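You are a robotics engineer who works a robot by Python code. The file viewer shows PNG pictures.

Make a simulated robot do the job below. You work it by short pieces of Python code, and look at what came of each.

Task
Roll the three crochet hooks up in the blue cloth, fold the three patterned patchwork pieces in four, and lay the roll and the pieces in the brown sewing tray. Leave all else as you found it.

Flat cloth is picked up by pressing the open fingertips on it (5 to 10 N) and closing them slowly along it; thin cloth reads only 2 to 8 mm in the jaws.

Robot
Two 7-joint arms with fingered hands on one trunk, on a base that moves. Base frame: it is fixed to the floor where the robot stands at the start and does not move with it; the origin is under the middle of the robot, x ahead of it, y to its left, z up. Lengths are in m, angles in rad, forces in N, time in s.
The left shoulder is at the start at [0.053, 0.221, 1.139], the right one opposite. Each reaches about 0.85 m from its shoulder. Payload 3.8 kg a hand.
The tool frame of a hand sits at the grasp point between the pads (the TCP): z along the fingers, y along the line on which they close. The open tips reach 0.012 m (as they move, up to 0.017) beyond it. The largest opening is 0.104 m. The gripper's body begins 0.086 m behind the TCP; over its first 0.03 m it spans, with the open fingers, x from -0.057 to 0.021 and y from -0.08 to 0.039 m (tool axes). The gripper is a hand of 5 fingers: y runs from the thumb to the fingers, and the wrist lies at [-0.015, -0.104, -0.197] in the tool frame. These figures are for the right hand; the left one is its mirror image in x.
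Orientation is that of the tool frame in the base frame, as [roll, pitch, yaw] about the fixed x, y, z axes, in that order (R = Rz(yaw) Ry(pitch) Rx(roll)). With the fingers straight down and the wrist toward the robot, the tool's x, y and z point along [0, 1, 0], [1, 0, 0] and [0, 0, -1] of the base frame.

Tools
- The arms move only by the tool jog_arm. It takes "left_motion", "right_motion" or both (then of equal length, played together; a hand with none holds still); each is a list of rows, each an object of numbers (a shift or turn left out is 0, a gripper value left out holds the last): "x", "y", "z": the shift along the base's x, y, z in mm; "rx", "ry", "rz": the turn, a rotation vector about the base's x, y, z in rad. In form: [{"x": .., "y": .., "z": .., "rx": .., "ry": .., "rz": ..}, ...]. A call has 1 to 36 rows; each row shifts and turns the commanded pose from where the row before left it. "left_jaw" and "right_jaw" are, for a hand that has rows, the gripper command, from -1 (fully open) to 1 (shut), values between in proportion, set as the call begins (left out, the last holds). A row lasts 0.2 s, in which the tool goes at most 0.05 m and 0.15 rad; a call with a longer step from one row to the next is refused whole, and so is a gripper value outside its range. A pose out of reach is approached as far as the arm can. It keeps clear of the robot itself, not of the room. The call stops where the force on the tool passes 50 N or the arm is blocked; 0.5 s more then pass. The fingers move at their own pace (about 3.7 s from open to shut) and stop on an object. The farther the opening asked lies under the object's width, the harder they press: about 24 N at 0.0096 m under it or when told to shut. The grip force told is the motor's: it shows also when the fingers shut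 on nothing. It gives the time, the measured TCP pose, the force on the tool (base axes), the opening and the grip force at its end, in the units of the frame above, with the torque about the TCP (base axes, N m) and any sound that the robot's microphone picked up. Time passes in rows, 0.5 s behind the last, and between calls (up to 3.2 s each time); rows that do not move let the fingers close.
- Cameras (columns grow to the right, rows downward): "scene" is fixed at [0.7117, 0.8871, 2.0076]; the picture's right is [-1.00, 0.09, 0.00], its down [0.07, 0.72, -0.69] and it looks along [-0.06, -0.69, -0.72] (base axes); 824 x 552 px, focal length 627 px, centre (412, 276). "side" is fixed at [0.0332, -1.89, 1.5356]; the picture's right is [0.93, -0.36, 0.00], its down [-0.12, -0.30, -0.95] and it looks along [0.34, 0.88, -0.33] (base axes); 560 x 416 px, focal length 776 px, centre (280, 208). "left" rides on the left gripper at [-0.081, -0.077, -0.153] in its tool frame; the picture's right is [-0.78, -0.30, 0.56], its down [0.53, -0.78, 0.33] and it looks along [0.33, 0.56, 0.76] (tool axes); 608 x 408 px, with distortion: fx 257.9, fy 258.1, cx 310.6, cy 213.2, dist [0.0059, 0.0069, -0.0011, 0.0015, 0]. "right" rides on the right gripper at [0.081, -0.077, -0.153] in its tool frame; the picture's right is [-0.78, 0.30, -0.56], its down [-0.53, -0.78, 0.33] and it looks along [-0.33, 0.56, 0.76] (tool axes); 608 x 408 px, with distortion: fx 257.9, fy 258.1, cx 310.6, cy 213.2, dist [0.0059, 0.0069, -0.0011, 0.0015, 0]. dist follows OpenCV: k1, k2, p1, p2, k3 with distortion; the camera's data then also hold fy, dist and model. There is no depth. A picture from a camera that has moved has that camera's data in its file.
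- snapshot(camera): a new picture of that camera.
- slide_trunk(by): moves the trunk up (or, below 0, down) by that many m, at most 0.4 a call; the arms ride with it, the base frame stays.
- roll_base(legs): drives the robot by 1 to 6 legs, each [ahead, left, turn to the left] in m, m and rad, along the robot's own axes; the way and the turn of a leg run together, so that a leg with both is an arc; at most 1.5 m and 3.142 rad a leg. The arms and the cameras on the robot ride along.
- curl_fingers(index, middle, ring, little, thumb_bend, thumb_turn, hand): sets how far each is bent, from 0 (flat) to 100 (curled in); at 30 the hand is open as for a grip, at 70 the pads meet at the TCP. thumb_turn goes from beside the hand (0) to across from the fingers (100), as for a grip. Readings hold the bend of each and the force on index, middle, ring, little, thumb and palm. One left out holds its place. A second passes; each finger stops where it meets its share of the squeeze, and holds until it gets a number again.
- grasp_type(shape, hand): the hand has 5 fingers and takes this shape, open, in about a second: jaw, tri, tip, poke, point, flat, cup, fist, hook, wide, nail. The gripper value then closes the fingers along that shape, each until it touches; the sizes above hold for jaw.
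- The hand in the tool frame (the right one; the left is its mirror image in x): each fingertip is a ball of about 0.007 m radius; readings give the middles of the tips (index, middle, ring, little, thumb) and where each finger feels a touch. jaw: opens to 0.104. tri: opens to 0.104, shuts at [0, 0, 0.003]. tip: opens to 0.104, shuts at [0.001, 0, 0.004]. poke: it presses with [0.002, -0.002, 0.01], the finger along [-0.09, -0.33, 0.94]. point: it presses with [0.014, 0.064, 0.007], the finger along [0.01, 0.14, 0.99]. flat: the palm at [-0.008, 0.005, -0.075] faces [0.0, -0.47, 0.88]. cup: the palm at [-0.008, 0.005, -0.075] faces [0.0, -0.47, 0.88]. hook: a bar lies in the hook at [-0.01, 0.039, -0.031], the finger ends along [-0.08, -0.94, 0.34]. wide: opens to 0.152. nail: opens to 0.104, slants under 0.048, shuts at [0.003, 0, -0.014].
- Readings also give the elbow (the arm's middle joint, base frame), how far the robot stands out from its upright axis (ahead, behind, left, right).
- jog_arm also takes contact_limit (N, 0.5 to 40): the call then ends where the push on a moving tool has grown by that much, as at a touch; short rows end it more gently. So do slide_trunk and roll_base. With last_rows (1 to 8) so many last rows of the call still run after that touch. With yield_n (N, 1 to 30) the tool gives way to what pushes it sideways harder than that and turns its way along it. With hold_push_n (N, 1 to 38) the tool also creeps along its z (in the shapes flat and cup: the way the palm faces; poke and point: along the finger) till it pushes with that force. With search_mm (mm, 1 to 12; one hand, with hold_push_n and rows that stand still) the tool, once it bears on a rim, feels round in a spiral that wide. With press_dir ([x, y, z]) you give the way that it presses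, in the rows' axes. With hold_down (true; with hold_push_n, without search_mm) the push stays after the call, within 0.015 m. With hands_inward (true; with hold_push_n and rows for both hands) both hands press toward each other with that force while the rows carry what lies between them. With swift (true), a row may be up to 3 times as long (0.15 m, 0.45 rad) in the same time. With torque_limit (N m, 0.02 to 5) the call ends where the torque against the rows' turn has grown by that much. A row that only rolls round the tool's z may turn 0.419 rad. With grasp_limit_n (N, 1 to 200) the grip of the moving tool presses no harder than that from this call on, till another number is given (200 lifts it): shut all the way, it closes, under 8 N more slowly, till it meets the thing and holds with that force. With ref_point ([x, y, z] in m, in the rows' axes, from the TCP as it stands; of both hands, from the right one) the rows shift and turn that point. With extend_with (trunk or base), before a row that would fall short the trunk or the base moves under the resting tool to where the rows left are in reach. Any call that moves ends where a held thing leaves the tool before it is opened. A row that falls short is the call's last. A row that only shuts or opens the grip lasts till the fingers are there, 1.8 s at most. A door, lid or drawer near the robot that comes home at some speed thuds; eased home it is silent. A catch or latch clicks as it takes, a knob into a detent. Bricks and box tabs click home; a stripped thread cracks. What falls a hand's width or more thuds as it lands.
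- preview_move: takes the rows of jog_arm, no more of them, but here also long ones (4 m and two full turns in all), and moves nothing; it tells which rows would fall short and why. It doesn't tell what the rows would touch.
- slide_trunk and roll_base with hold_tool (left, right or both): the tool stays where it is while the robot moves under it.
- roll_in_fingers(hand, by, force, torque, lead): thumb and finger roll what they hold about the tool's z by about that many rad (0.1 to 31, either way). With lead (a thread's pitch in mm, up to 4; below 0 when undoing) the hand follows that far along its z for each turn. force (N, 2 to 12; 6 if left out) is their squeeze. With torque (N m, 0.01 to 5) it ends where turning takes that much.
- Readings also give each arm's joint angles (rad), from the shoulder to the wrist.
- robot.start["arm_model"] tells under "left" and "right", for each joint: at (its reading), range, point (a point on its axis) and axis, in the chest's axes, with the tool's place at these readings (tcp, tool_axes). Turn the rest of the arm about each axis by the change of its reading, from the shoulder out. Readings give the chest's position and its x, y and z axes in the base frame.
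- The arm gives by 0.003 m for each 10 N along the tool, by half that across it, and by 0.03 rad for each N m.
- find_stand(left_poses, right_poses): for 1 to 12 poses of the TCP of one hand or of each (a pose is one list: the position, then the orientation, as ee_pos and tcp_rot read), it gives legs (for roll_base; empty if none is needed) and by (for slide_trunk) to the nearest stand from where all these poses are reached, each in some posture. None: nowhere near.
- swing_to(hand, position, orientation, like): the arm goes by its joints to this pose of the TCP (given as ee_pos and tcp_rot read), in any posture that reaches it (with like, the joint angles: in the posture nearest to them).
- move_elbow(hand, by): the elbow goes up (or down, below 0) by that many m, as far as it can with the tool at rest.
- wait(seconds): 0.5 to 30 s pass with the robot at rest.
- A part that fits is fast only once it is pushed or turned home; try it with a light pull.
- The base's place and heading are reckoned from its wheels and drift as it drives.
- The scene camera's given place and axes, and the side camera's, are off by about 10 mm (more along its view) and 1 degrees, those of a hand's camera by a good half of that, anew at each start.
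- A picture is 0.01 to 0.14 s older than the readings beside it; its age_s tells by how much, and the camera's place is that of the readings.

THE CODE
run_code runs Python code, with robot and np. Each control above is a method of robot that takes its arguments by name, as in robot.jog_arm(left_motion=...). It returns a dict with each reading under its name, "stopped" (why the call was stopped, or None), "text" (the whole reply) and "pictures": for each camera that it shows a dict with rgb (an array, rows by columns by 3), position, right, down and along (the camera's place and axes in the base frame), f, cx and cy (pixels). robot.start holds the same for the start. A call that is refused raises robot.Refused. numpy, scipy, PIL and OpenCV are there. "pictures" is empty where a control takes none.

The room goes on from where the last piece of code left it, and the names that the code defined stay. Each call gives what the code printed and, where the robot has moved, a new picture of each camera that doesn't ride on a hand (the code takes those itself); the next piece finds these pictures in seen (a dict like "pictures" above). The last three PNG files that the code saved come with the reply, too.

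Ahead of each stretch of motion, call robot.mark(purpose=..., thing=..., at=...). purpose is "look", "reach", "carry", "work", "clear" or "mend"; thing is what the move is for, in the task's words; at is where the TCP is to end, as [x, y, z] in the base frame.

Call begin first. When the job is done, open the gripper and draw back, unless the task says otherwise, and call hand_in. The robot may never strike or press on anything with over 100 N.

Request:
begin()

```text
The code runs in /workdir/runs/start0.
time_s: 0.0
left_ee_pos: [0.5552, -0.0062, 1.06]
left_tcp_rot: [3.138, 0.0, 1.571]
left_force: [0.0, 0.0, 0.0]
left_torque: [0.0, 0.0, 0.0]
left_opening: 0.1037
left_grasp_force: 0.0
left_shape: jaw
left_bend: [30.0, 30.0, 30.0, 30.0, 30.0, 97.0]
left_finger forces: [0.0, 0.0, 0.0, 0.0, 0.1, 0.0]
left_fingertips: [[-0.0062, 0.0585, 0.0036], [0.0113, 0.059, 0.0037], [0.0274, 0.0593, 0.0003], [0.0435, 0.0559, -0.0195], [-0.0002, -0.0596, 0.0021]]
left_joint angles: [1.684, 0.349, -1.19, 1.651, 0.937, -1.703, 1.131]
left_elbow: [0.337, 0.295, 1.139]
right_ee_pos: [0.2037, -0.6775, 1.0475]
right_tcp_rot: [-3.136, 0.0, 1.569]
right_force: [0.0, 0.0, 0.0]
right_torque: [0.0, 0.0, 0.0]
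right_opening: 0.1037
right_grasp_force: 0.0
right_shape: jaw
right_bend: [30.0, 30.0, 30.0, 30.0, 30.0, 97.0]
right_finger forces: [0.0, 0.1, 0.0, 0.0, 0.0, 0.1]
right_fingertips: [[0.006, 0.058, 0.0038], [-0.0111, 0.0593, 0.0044], [-0.0279, 0.059, 0.0001], [-0.0431, 0.0574, -0.019], [-0.0001, -0.0588, 0.0013]]
right_joint angles: [2.587, 0.515, 1.477, 1.548, 1.375, 1.557, 1.072]
right_elbow: [0.2061, -0.39, 1.3228]
trunk travel left (down, up): [-0.217, 0.239]
robot x, y, heading: [-0.0024, -0.0001, 0.002]
stands out: [0.63, 0.32, 0.36, 0.74]
chest position: [0.0139, -0.0001, 1.1445]
chest axes: [[0.9887, 0.0001, -0.1502], [0.0, 1.0, 0.0001], [0.1502, -0.0001, 0.9887]]
at 0 s; pictures: scene, side
```

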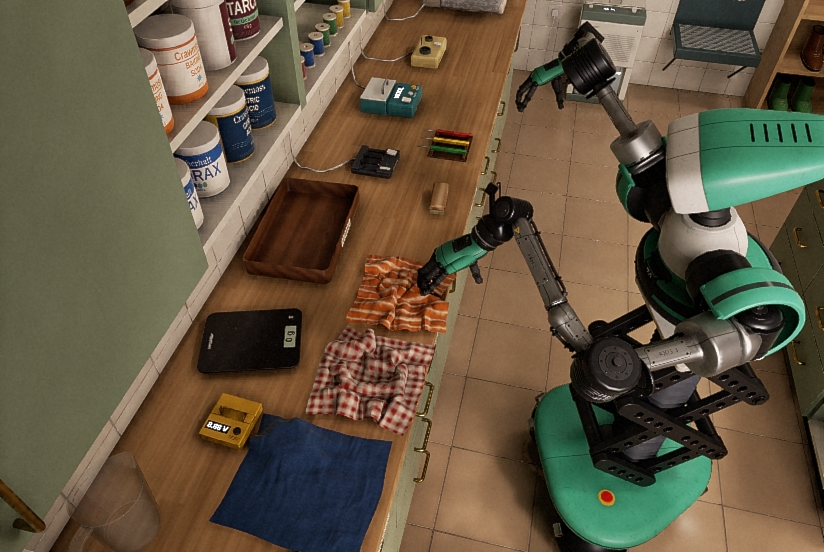

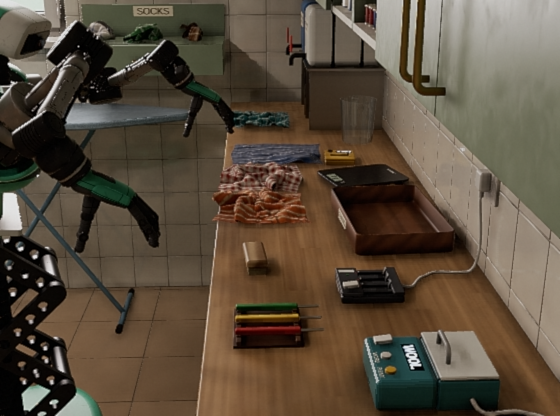

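```python
import numpy as np, cv2, json
from PIL import Image
print(robot.start.keys())
P0=robot.start['pictures']
for k,v in P0.items():
    print(k,{a:(b if a!='rgb' else b.shape) for a,b in v.items()})
def save(p,name,box=None,s=2):
    im=Image.fromarray(p['rgb'])
    if box: im=im.crop(box)
    im=im.resize((int(im.width*s),int(im.height*s)),Image.LANCZOS)
    im.save(name)
save(P0['scene'],'a.png',None,2)
save(P0['side'],'b.png',None,3)
l=robot.snapshot(camera='left'); r=robot.snapshot(camera='right')
print(l.keys()); print(l['text'])
L=l['pictures']['left'];Rr=r['pictures']['right']
print({a:(b if a!='rgb' else b.shape) for a,b in L.items()})
Image.fromarray(np.vstack([L['rgb'],Rr['rgb']])).resize((1216,1632),Image.LANCZOS).save('c.png')
print(robot.start['arm_model'])
```

```text
dict_keys(['stopped', 'text', 'time_s', 'left_ee_pos', 'left_tcp_rot', 'left_force', 'left_torque', 'left_opening', 'left_grasp_force', 'left_shape', 'left_bend', 'left_finger forces', 'left_fingertips', 'left_joint angles', 'left_elbow', 'right_ee_pos', 'right_tcp_rot', 'right_force', 'right_torque', 'right_opening', 'right_grasp_force', 'right_shape', 'right_bend', 'right_finger forces', 'right_fingertips', 'right_joint angles', 'right_elbow', 'trunk travel left (down, up)', 'robot x, y, heading', 'stands out', 'chest position', 'chest axes', 'pictures', 'arm_model'])
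scene {'position': array([0.7117, 0.8871, 2.0076]), 'right': array([-0.9957,  0.0925,  0.    ]), 'down': array([ 0.0669,  0.7207, -0.69  ]), 'along': array([-0.0638, -0.687 , -0.7238]), 'f': 627.1, 'cx': 412.0, 'cy': 276.0, 'age_s': 0.108, 'rgb': (552, 824, 3)}
right {'position': array([ 0.1275, -0.5964,  1.2004]), 'right': array([ 0.298 , -0.7757,  0.5563]), 'down': array([-0.7791, -0.5344, -0.3279]), 'along': array([ 0.5516, -0.3357, -0.7636]), 'f': 257.9, 'cx': 310.6, 'cy': 213.2, 'fy': 258.1, 'dist': array([ 0.0059,  0.0069, -0.0011,  0.0015,  0.    ]), 'model': 'radial', 'age_s': 0.076, 'rgb': (408, 608, 3)}
left {'position': array([ 0.4777, -0.0875,  1.2126]), 'right': array([-0.2931, -0.7768, -0.5574]), 'down': array([-0.7757,  0.534 , -0.3363]), 'along': array([ 0.5588,  0.3338, -0.7592]), 'f': 257.9, 'cx': 310.6, 'cy': 213.2, 'fy': 258.1, 'dist': array([ 0.0059,  0.0069, -0.0011,  0.0015,  0.    ]), 'model': 'radial', 'age_s': 0.085, 'rgb': (408, 608, 3)}
side {'position': array([ 0.0332, -1.89  ,  1.5356]), 'right': array([ 0.9317, -0.3633,  0.    ]), 'down': array([-0.1183, -0.3033, -0.9455]), 'along': array([ 0.3435,  0.8809, -0.3255]), 'f': 776.3, 'cx': 280.0, 'cy': 208.0, 'age_s': 0.096, 'rgb': (416, 560, 3)}
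dict_keys(['stopped', 'text', 'taken', 'pictures'])
taken
{'position': array([ 0.4777, -0.0875,  1.2126]), 'right': array([-0.2931, -0.7768, -0.5574]), 'down': array([-0.7757,  0.534 , -0.3363]), 'along': array([ 0.5588,  0.3338, -0.7592]), 'f': 257.9, 'cx': 310.6, 'cy': 213.2, 'fy': 258.1, 'dist': array([ 0.0059,  0.0069, -0.0011,  0.0015,  0.    ]), 'model': 'radial', 'age_s': 0.085, 'rgb': (408, 608, 3)}
{'left': {'at': [1.68442, 0.34941, -1.19066, 1.65021, 0.93672, -1.70292, 1.13132], 'range': [[-1.15192, 2.96706], [-0.40143, 2.56563], [-2.56563, 2.56563], [0.03491, 2.51327], [-2.86234, 2.86234], [-2.00713, 2.00713], [-3.00197, 3.00197]], 'point': [[0.0397, 0.1522, 0.0002], [0.0397, 0.2212, 0.0002], [0.1215, 0.2512, 0.0095], [0.3204, 0.2954, 0.0433], [0.3694, 0.2093, 0.0889], [0.4138, 0.0093, 0.177], [0.4533, 0.0093, 0.1387]], 'axis': [[0.0, -1.0, 0.0001], [-0.1136, 0.0001, 0.9935], [-0.9335, -0.3424, -0.1067], [0.2317, -0.3487, -0.9081], [-0.1988, 0.8969, -0.3951], [-0.6298, -0.4258, -0.6496], [-0.7181, 0.0005, 0.6959]], 'slides': [False, False, False, False, False, False, False], 'tcp': [0.5475, -0.0058, -0.0017], 'tool_axes': [[0.0001, 1.0, -0.0006], [0.988, 0.0, 0.1547], [0.1547, -0.0006, -0.988]]}, 'right': {'at': [2.5871, 0.514, 1.47655, 1.54846, 1.37619, 1.55614, 1.07233], 'range': [[-1.15192, 2.96706], [-0.40143, 2.56563], [-2.56563, 2.56563], [0.03491, 2.51327], [-2.86234, 2.86234], [-2.00713, 2.00713], [-3.00197, 3.00197]], 'point': [[0.0397, -0.1519, 0.0002], [0.0397, -0.221, 0.0003], [0.0798, -0.264, 0.0651], [0.1635, -0.3902, 0.2056], [0.1429, -0.4963, 0.1911], [0.0699, -0.692, 0.113], [0.1091, -0.6921, 0.0744]], 'axis': [[0.0, -1.0, 0.0001], [0.8503, -0.0001, -0.5263], [0.4582, -0.4916, 0.7405], [0.8222, -0.082, -0.5633], [-0.3273, -0.8777, -0.35], [0.6159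, -0.4791, 0.6254], [0.7117, -0.0019, -0.7025]], 'slides': [False, False, False, False, False, False, False], 'tcp': [0.202, -0.6774, -0.0669], 'tool_axes': [[0.0021, 1.0, -0.0006], [0.9893, -0.002, 0.1457], [0.1457, -0.0009, -0.9893]]}}
at 0 s; pictures: a.png, b.png, c.png
```

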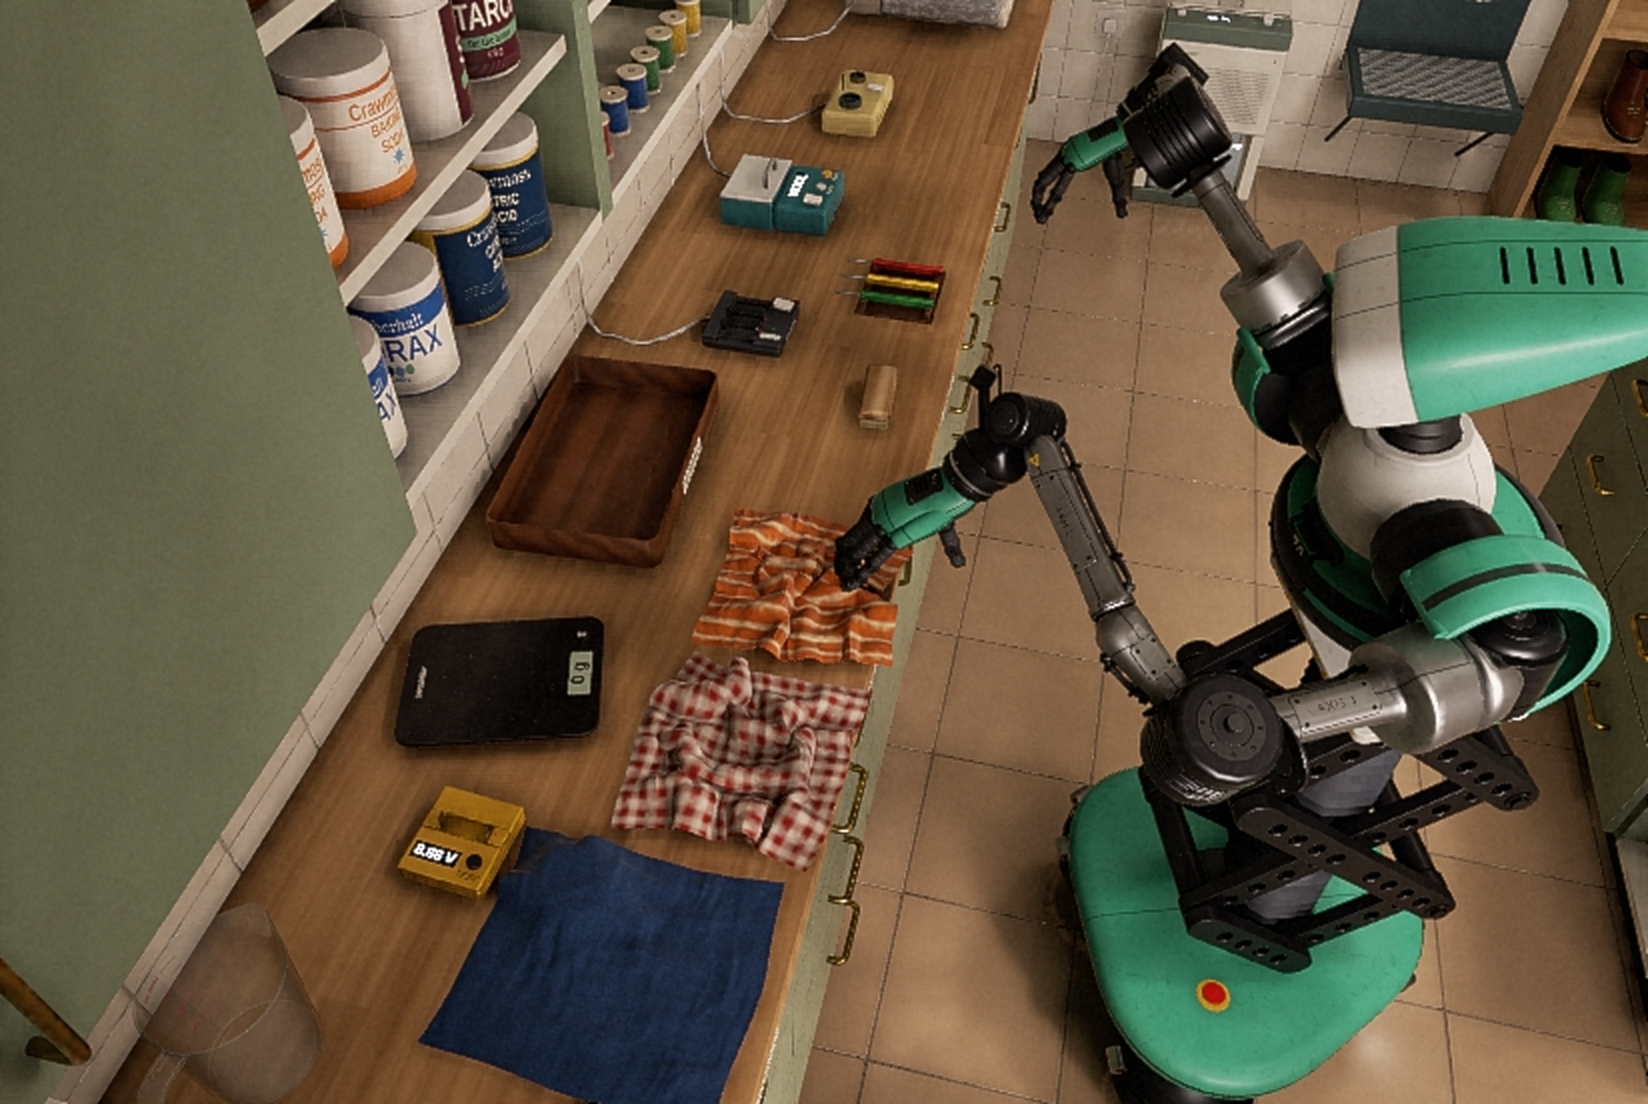

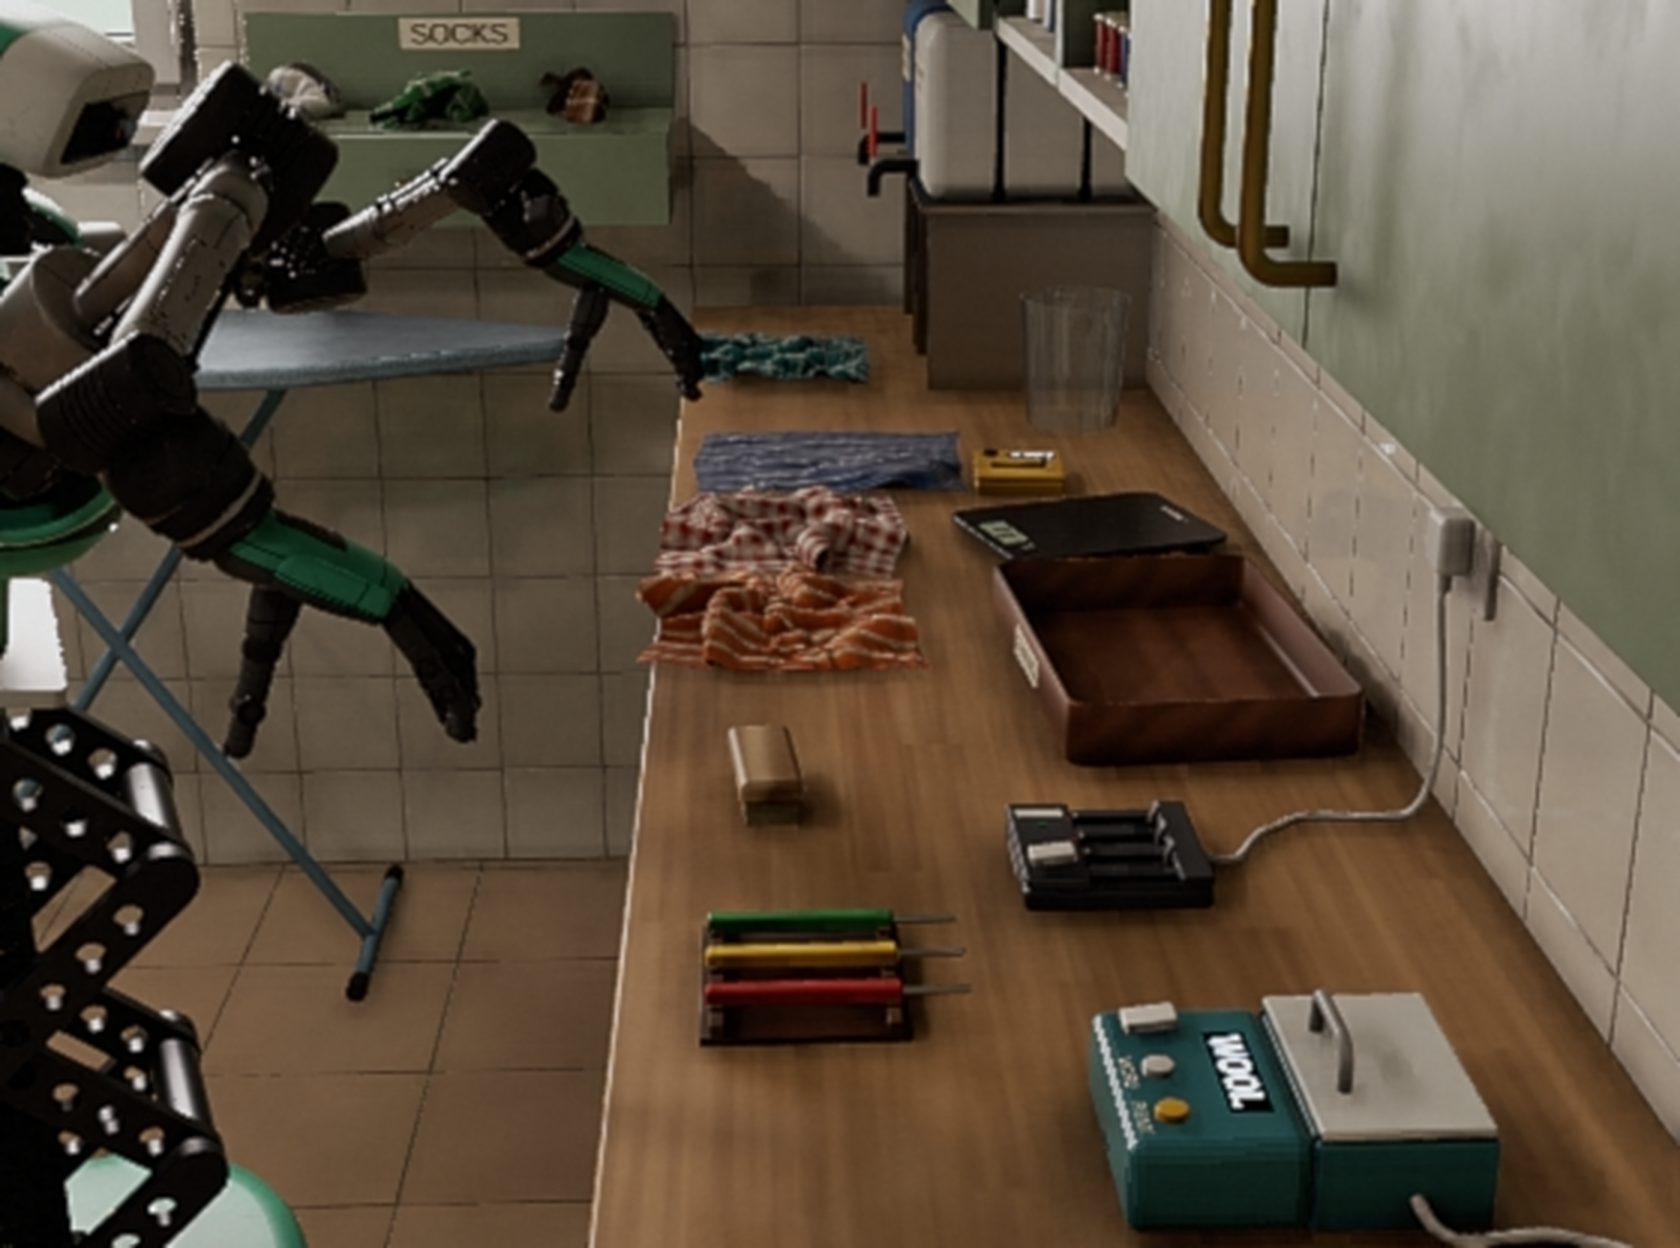

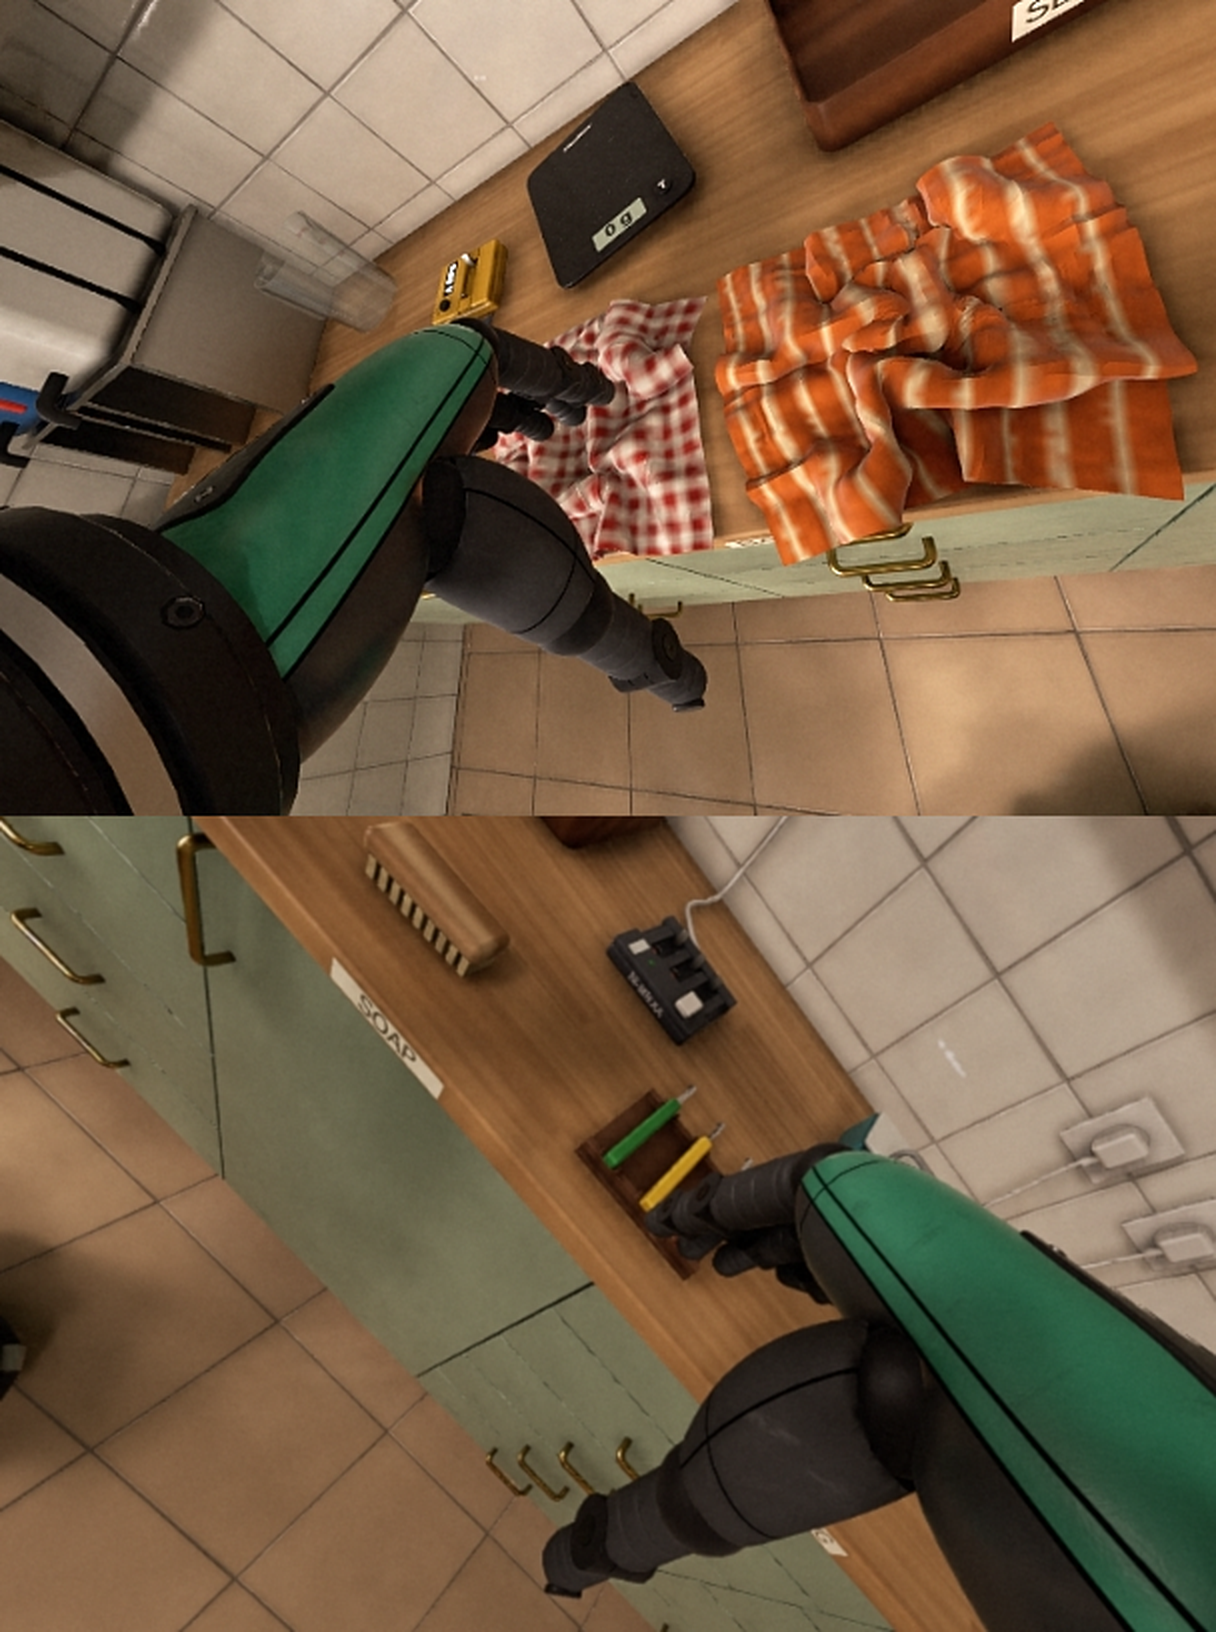

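```python
from scipy.spatial.transform import Rotation as Rot
def ray(p,uv):
    u,v=uv
    if 'dist' in p:
        K=np.array([[p['f'],0,p['cx']],[0,p['fy'],p['cy']],[0,0,1]])
        x,y=cv2.undistortPoints(np.array([[[u,v]]],float),K,np.array(p['dist']))[0,0]
    else:
        x=(u-p['cx'])/p['f'];y=(v-p['cy'])/p['f']
    d=x*np.array(p['right'])+y*np.array(p['down'])+np.array(p['along'])
    return np.array(p['position']),d/np.linalg.norm(d)
def onz(p,uv,z):
    o,d=ray(p,uv); return o+d*(z-o[2])/d[2]
def proj(p,X):
    X=np.atleast_2d(X)-np.array(p['position'])
    c=np.stack([X@np.array(p['right']),X@np.array(p['down']),X@np.array(p['along'])],1)
    x=c[:,0]/c[:,2];y=c[:,1]/c[:,2]
    if 'dist' in p:
        k1,k2,p1,p2,k3=p['dist'];r2=x*x+y*y
        f=1+k1*r2+k2*r2*r2
        x,y=x*f+2*p1*x*y+p2*(r2+2*x*x),y*f+p1*(r2+2*y*y)+2*p2*x*y
        o=np.stack([x*p['f']+p['cx'],y*p['fy']+p['cy']],1)
    else: o=np.stack([x*p['f']+p['cx'],y*p['f']+p['cy']],1)
    o[c[:,2]<=0.01]=-1e4
    return o
def tri(*obs):
    A=np.zeros((3,3));b=np.zeros(3)
    for p,uv in obs:
        o,d=ray(p,uv);M=np.eye(3)-np.outer(d,d);A+=M;b+=M@o
    X=np.linalg.solve(A,b)
    return X.round(4),[round(float(np.linalg.norm(np.cross(X-ray(p,uv)[0],ray(p,uv)[1]))),4) for p,uv in obs]
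SC=P0['scene'];SD=P0['side'];L0=L;R0=Rr
h=lambda u,v,s:(u/s-0.0,v/s-0.0)
print('orange far right',tri((SC,h(736,510,2)),(SD,h(928,668,3)),(L0,h(1054,122,2))))
print('orange far right',tri((SC,h(736,510,2)),(L0,h(1054,122,2))))
print('orange near right',tri((SD,h(640,660,3)),(L0,h(1184,498,2))))
print('orange near left',tri((SC,h(892,666,2)),(L0,h(785,565,2))))
print('orange far left',tri((SC,h(694,640,2)),(L0,h(720,273,2))))
print('check near right',tri((SC,h(868,690,2)),(L0,h(713,547,2))))
print('check far right',tri((SC,h(694,654,2)),(L0,h(707,297,2))))
print('green hook tip',tri((SC,h(836,293,2)),(SD,h(955,918,3)),(R0,h(694,1087-816,2))))
print('green hook end',tri((SC,h(935,303,2)),(SD,h(708,922,3)),(R0,h(610,1162-816,2))))
print('rack corner near left',tri((SC,h(931,323,2)),(R0,h(576,1148-816,2))))
print('tray near right top',tri((SC,h(716,372,2)),(SD,h(1072,702,3))))
print('tray far right top',tri((SC,h(571,356,2)),(SD,h(1360,692,3))))
print('tray near left top',tri((SC,h(662,545,2)),(SD,h(996,565,3)),(L0,h(810,100,2))))
print('tray far left top',tri((SC,h(488,515,2)),(SD,h(1243,556,3))))
```

```text
orange far right (array([ 0.7255, -0.2775,  0.8862]), [0.0136, 0.0139, 0.007])
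orange far right (array([ 0.7208, -0.2799,  0.8786]), [0.008, 0.008])
orange near right (array([ 0.5168, -0.1852,  0.896 ]), [0.0078, 0.0078])
orange near left (array([ 0.5567, -0.008 ,  0.8701]), [0.0073, 0.0073])
orange far left (array([ 0.7833, -0.0688,  0.8797]), [0.0117, 0.0117])
check near right (array([0.5881, 0.0293, 0.8771]), [0.0063, 0.0063])
check far right (array([ 0.7824, -0.0513,  0.8706]), [0.0082, 0.0082])
green hook tip (array([ 0.551 , -0.7308,  0.8996]), [0.0168, 0.0137, 0.0108])
green hook end (array([ 0.4063, -0.6842,  0.9013]), [0.0155, 0.0157, 0.0102])
rack corner near left (array([ 0.4093, -0.6645,  0.8723]), [0.0086, 0.0086])
tray near right top (array([ 0.7439, -0.4936,  0.9347]), [0.0124, 0.0124])
tray far right top (array([ 0.945 , -0.5543,  0.9334]), [0.014, 0.014])
tray near left top (array([ 0.8237, -0.1847,  0.9329]), [0.0218, 0.0175, 0.0077])
tray far left top (array([ 1.0317, -0.2422,  0.9358]), [0.0146, 0.0146])
at 0 s; pictures: none, as the robot has not moved
```

```python
import time
ZT=0.87
e1=onz(SC,(525,0),ZT);e2=onz(SC,(376,552),ZT);print(e1,e2,np.arctan2(*(e2-e1)[:2]))
e3=onz(SD,(590/3,1245/3),ZT);e4=onz(SD,(681/3,420/3),ZT);print(e3,e4,np.arctan2(*(e4-e3)[:2]))
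e5=onz(R0,(192/2,0),ZT);e6=onz(R0,(700/2,(1400-816)/2),ZT);print(e5,e6,np.arctan2(*(e5-e6)[:2]))
from PIL import ImageDraw
def crop(p,box,s=6,step=10):
    im=Image.fromarray(p['rgb']).crop(box); im=im.resize((im.width*s,im.height*s),Image.BICUBIC)
    d=ImageDraw.Draw(im)
    for u in range((box[0]//step+1)*step,box[2],step):
        x=(u-box[0])*s; d.line([x,0,x,8],fill='cyan'); d.text((x+2,8),str(u),fill='cyan')
    for v in range((box[1]//step+1)*step,box[3],step):
        y=(v-box[1])*s; d.line([0,y,8,y],fill='cyan'); d.text((10,y-4),str(v),fill='cyan')
    return im
crop(SC,(330,60,560,230),7).save('a.png')
crop(SC,(180,230,480,552),5).save('b.png')
crop(SD,(190,90,480,370),5).save('c.png')
```

```text
[-0.02662484 -1.78694741  0.87      ] [0.73694833 0.47178378 0.87      ] 0.3259931461160122
[ 0.27742319 -0.92317512  0.87      ] [0.82928211 0.66695697 0.87      ] 0.3340463514595347
[ 0.45251762 -0.34296826  0.87      ] [ 0.27988493 -0.85819706  0.87      ] 0.32330395859118877
at 0 s; pictures: a.png, b.png, c.png
```

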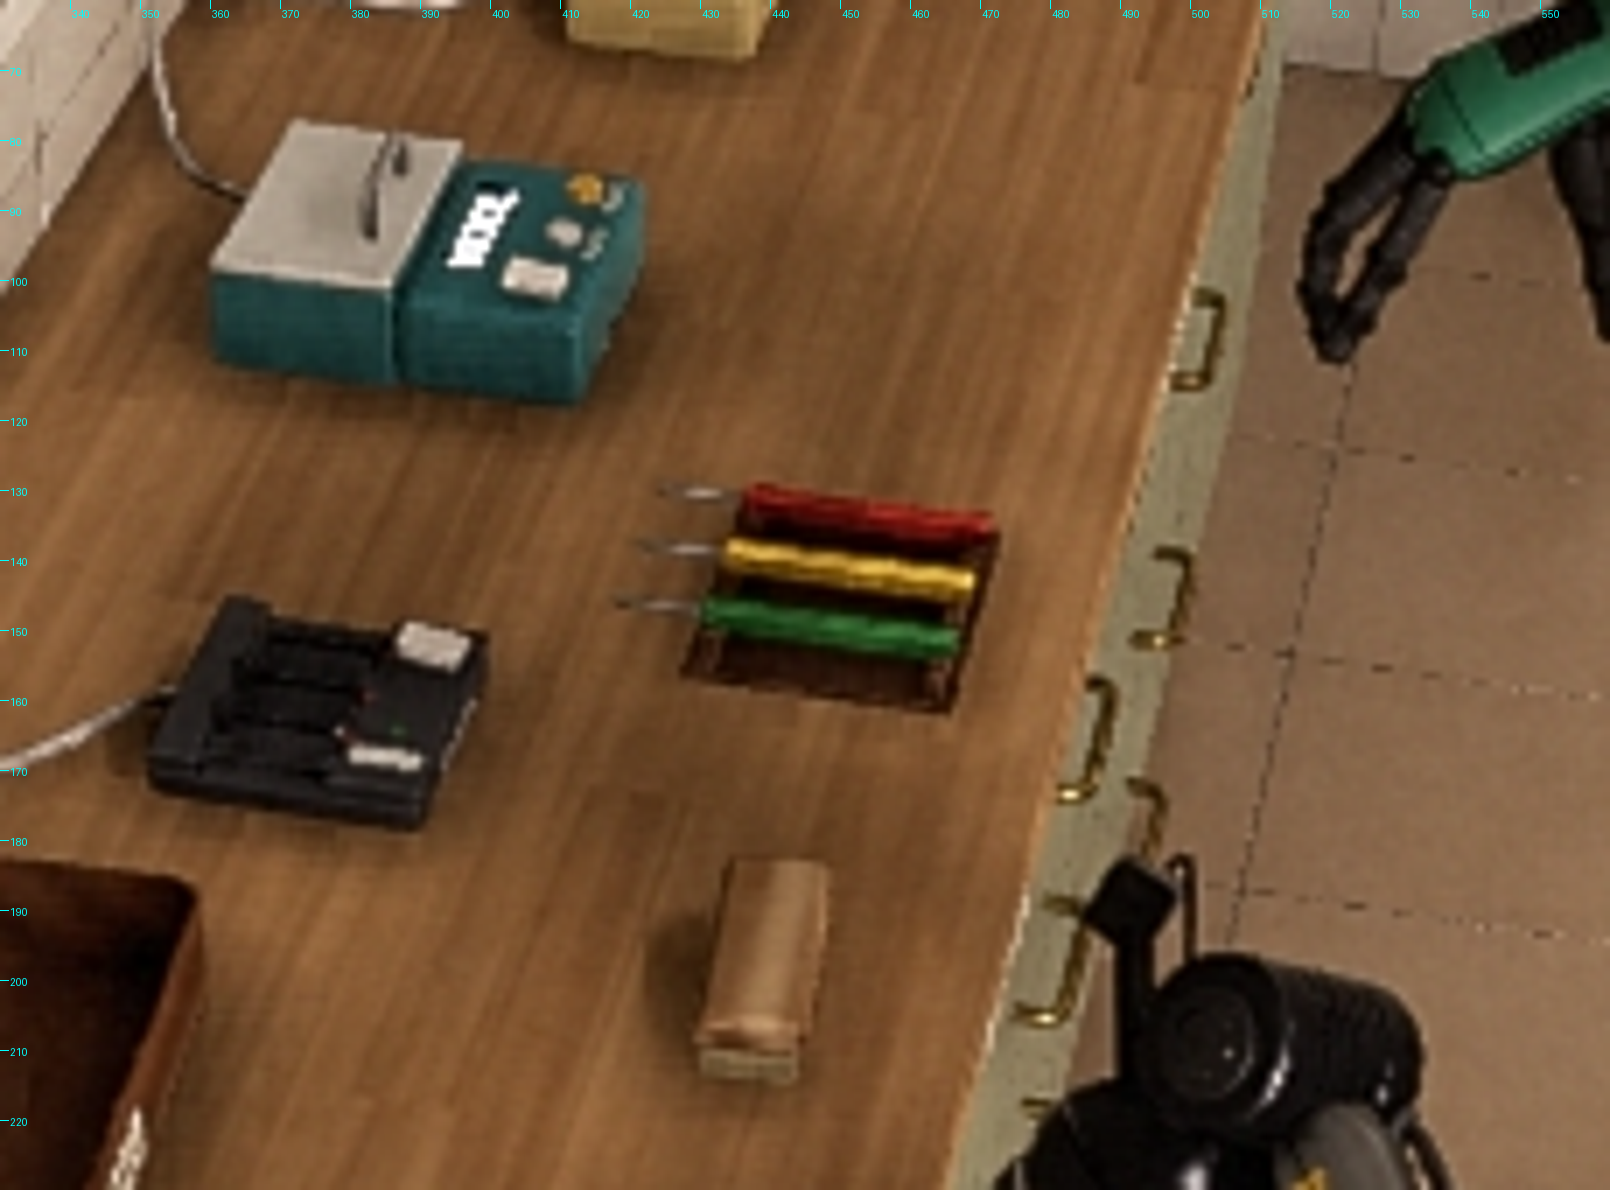

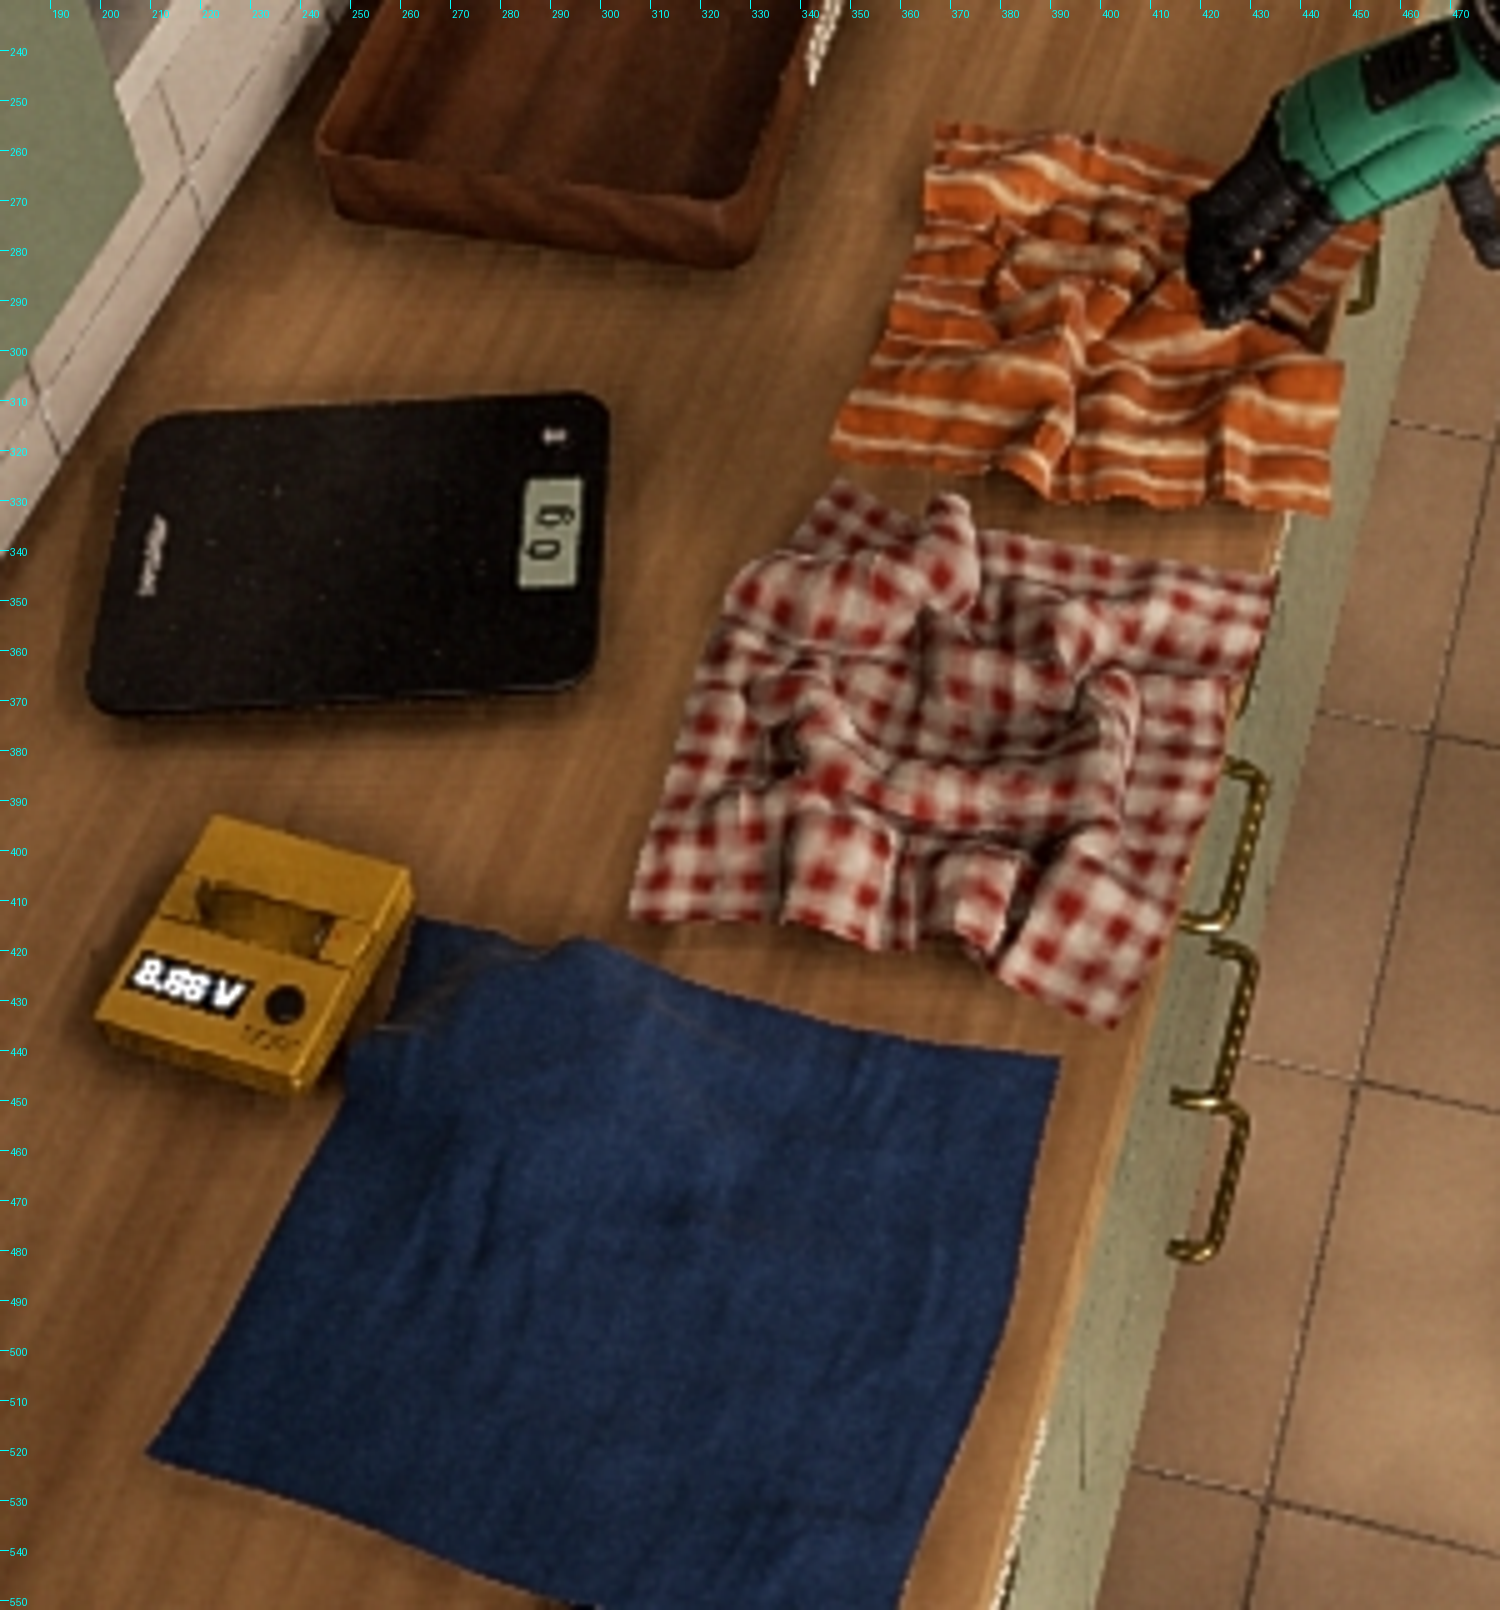

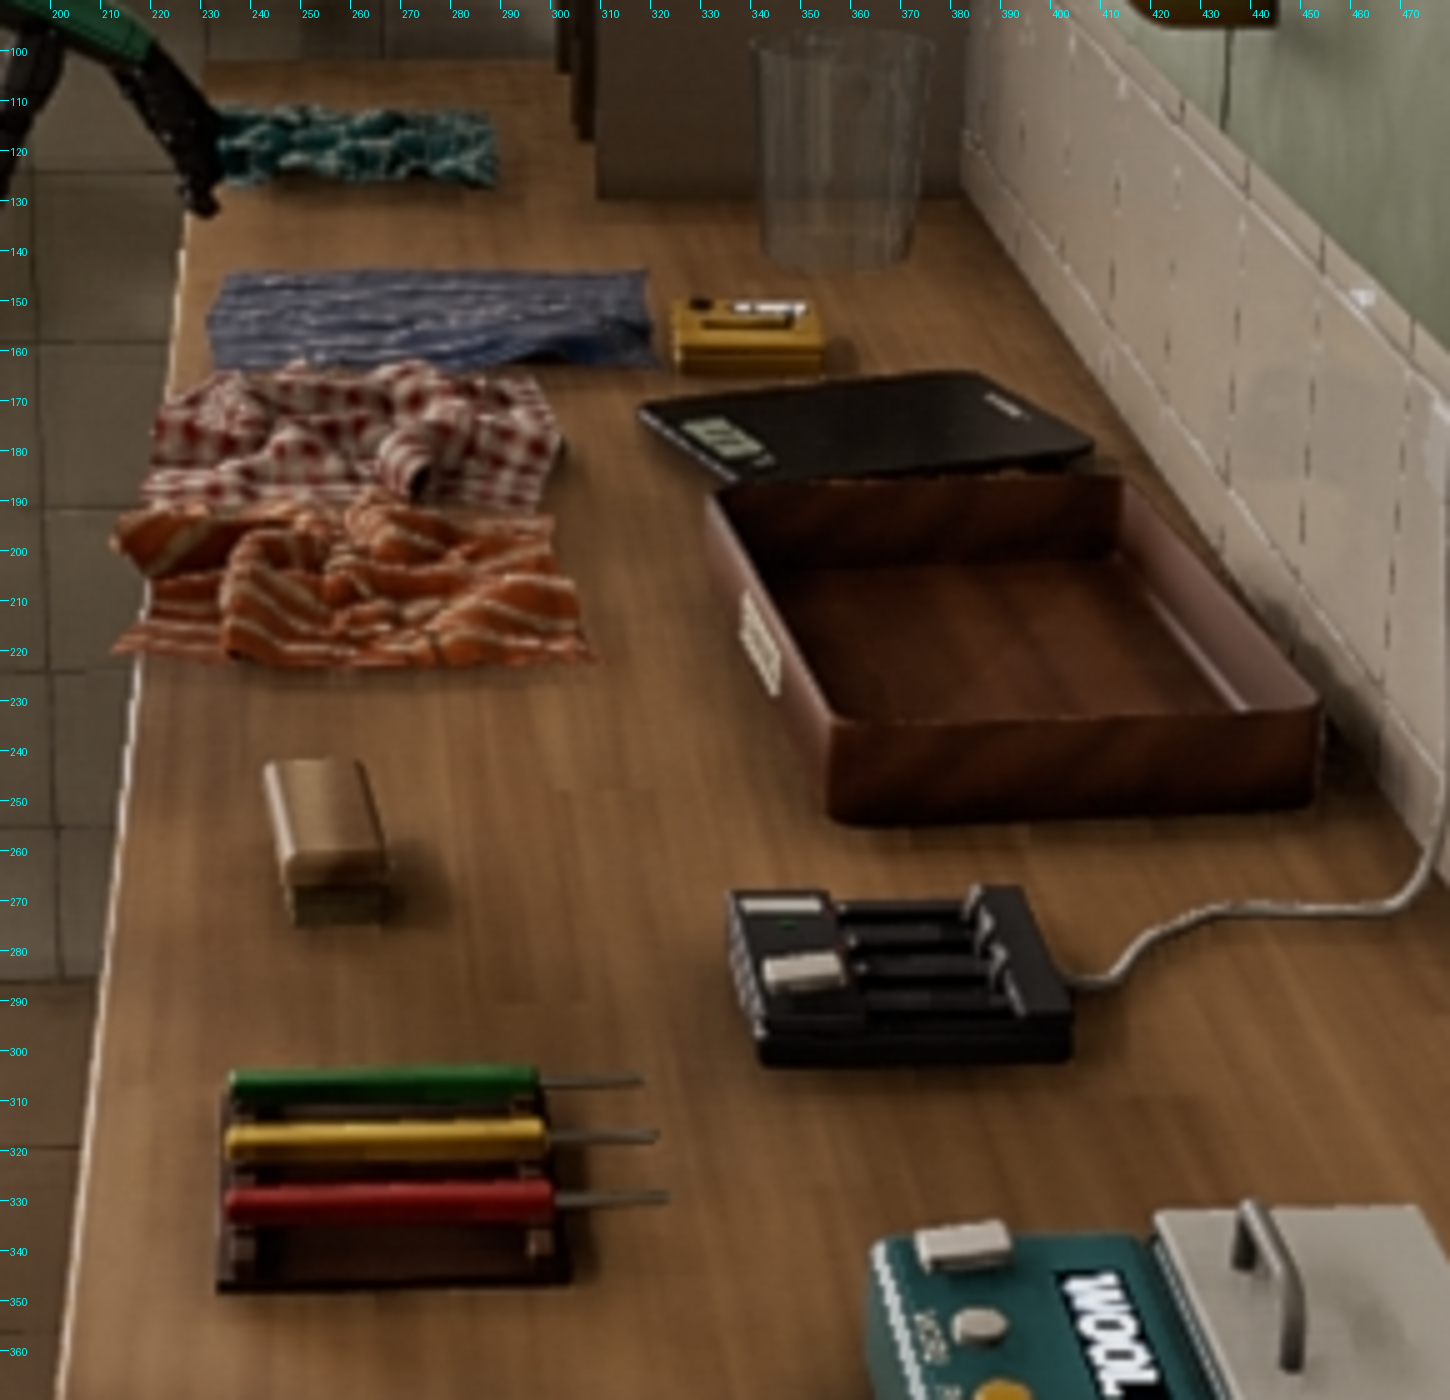

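```python
crop(L0,(200,0,608,310),4,20).save('a.png')
crop(R0,(140,0,460,260),5,20).save('b.png')
crop(SD,(0,0,300,280),5,20).save('c.png')
```

```text
at 0 s; pictures: a.png, b.png, c.png
```

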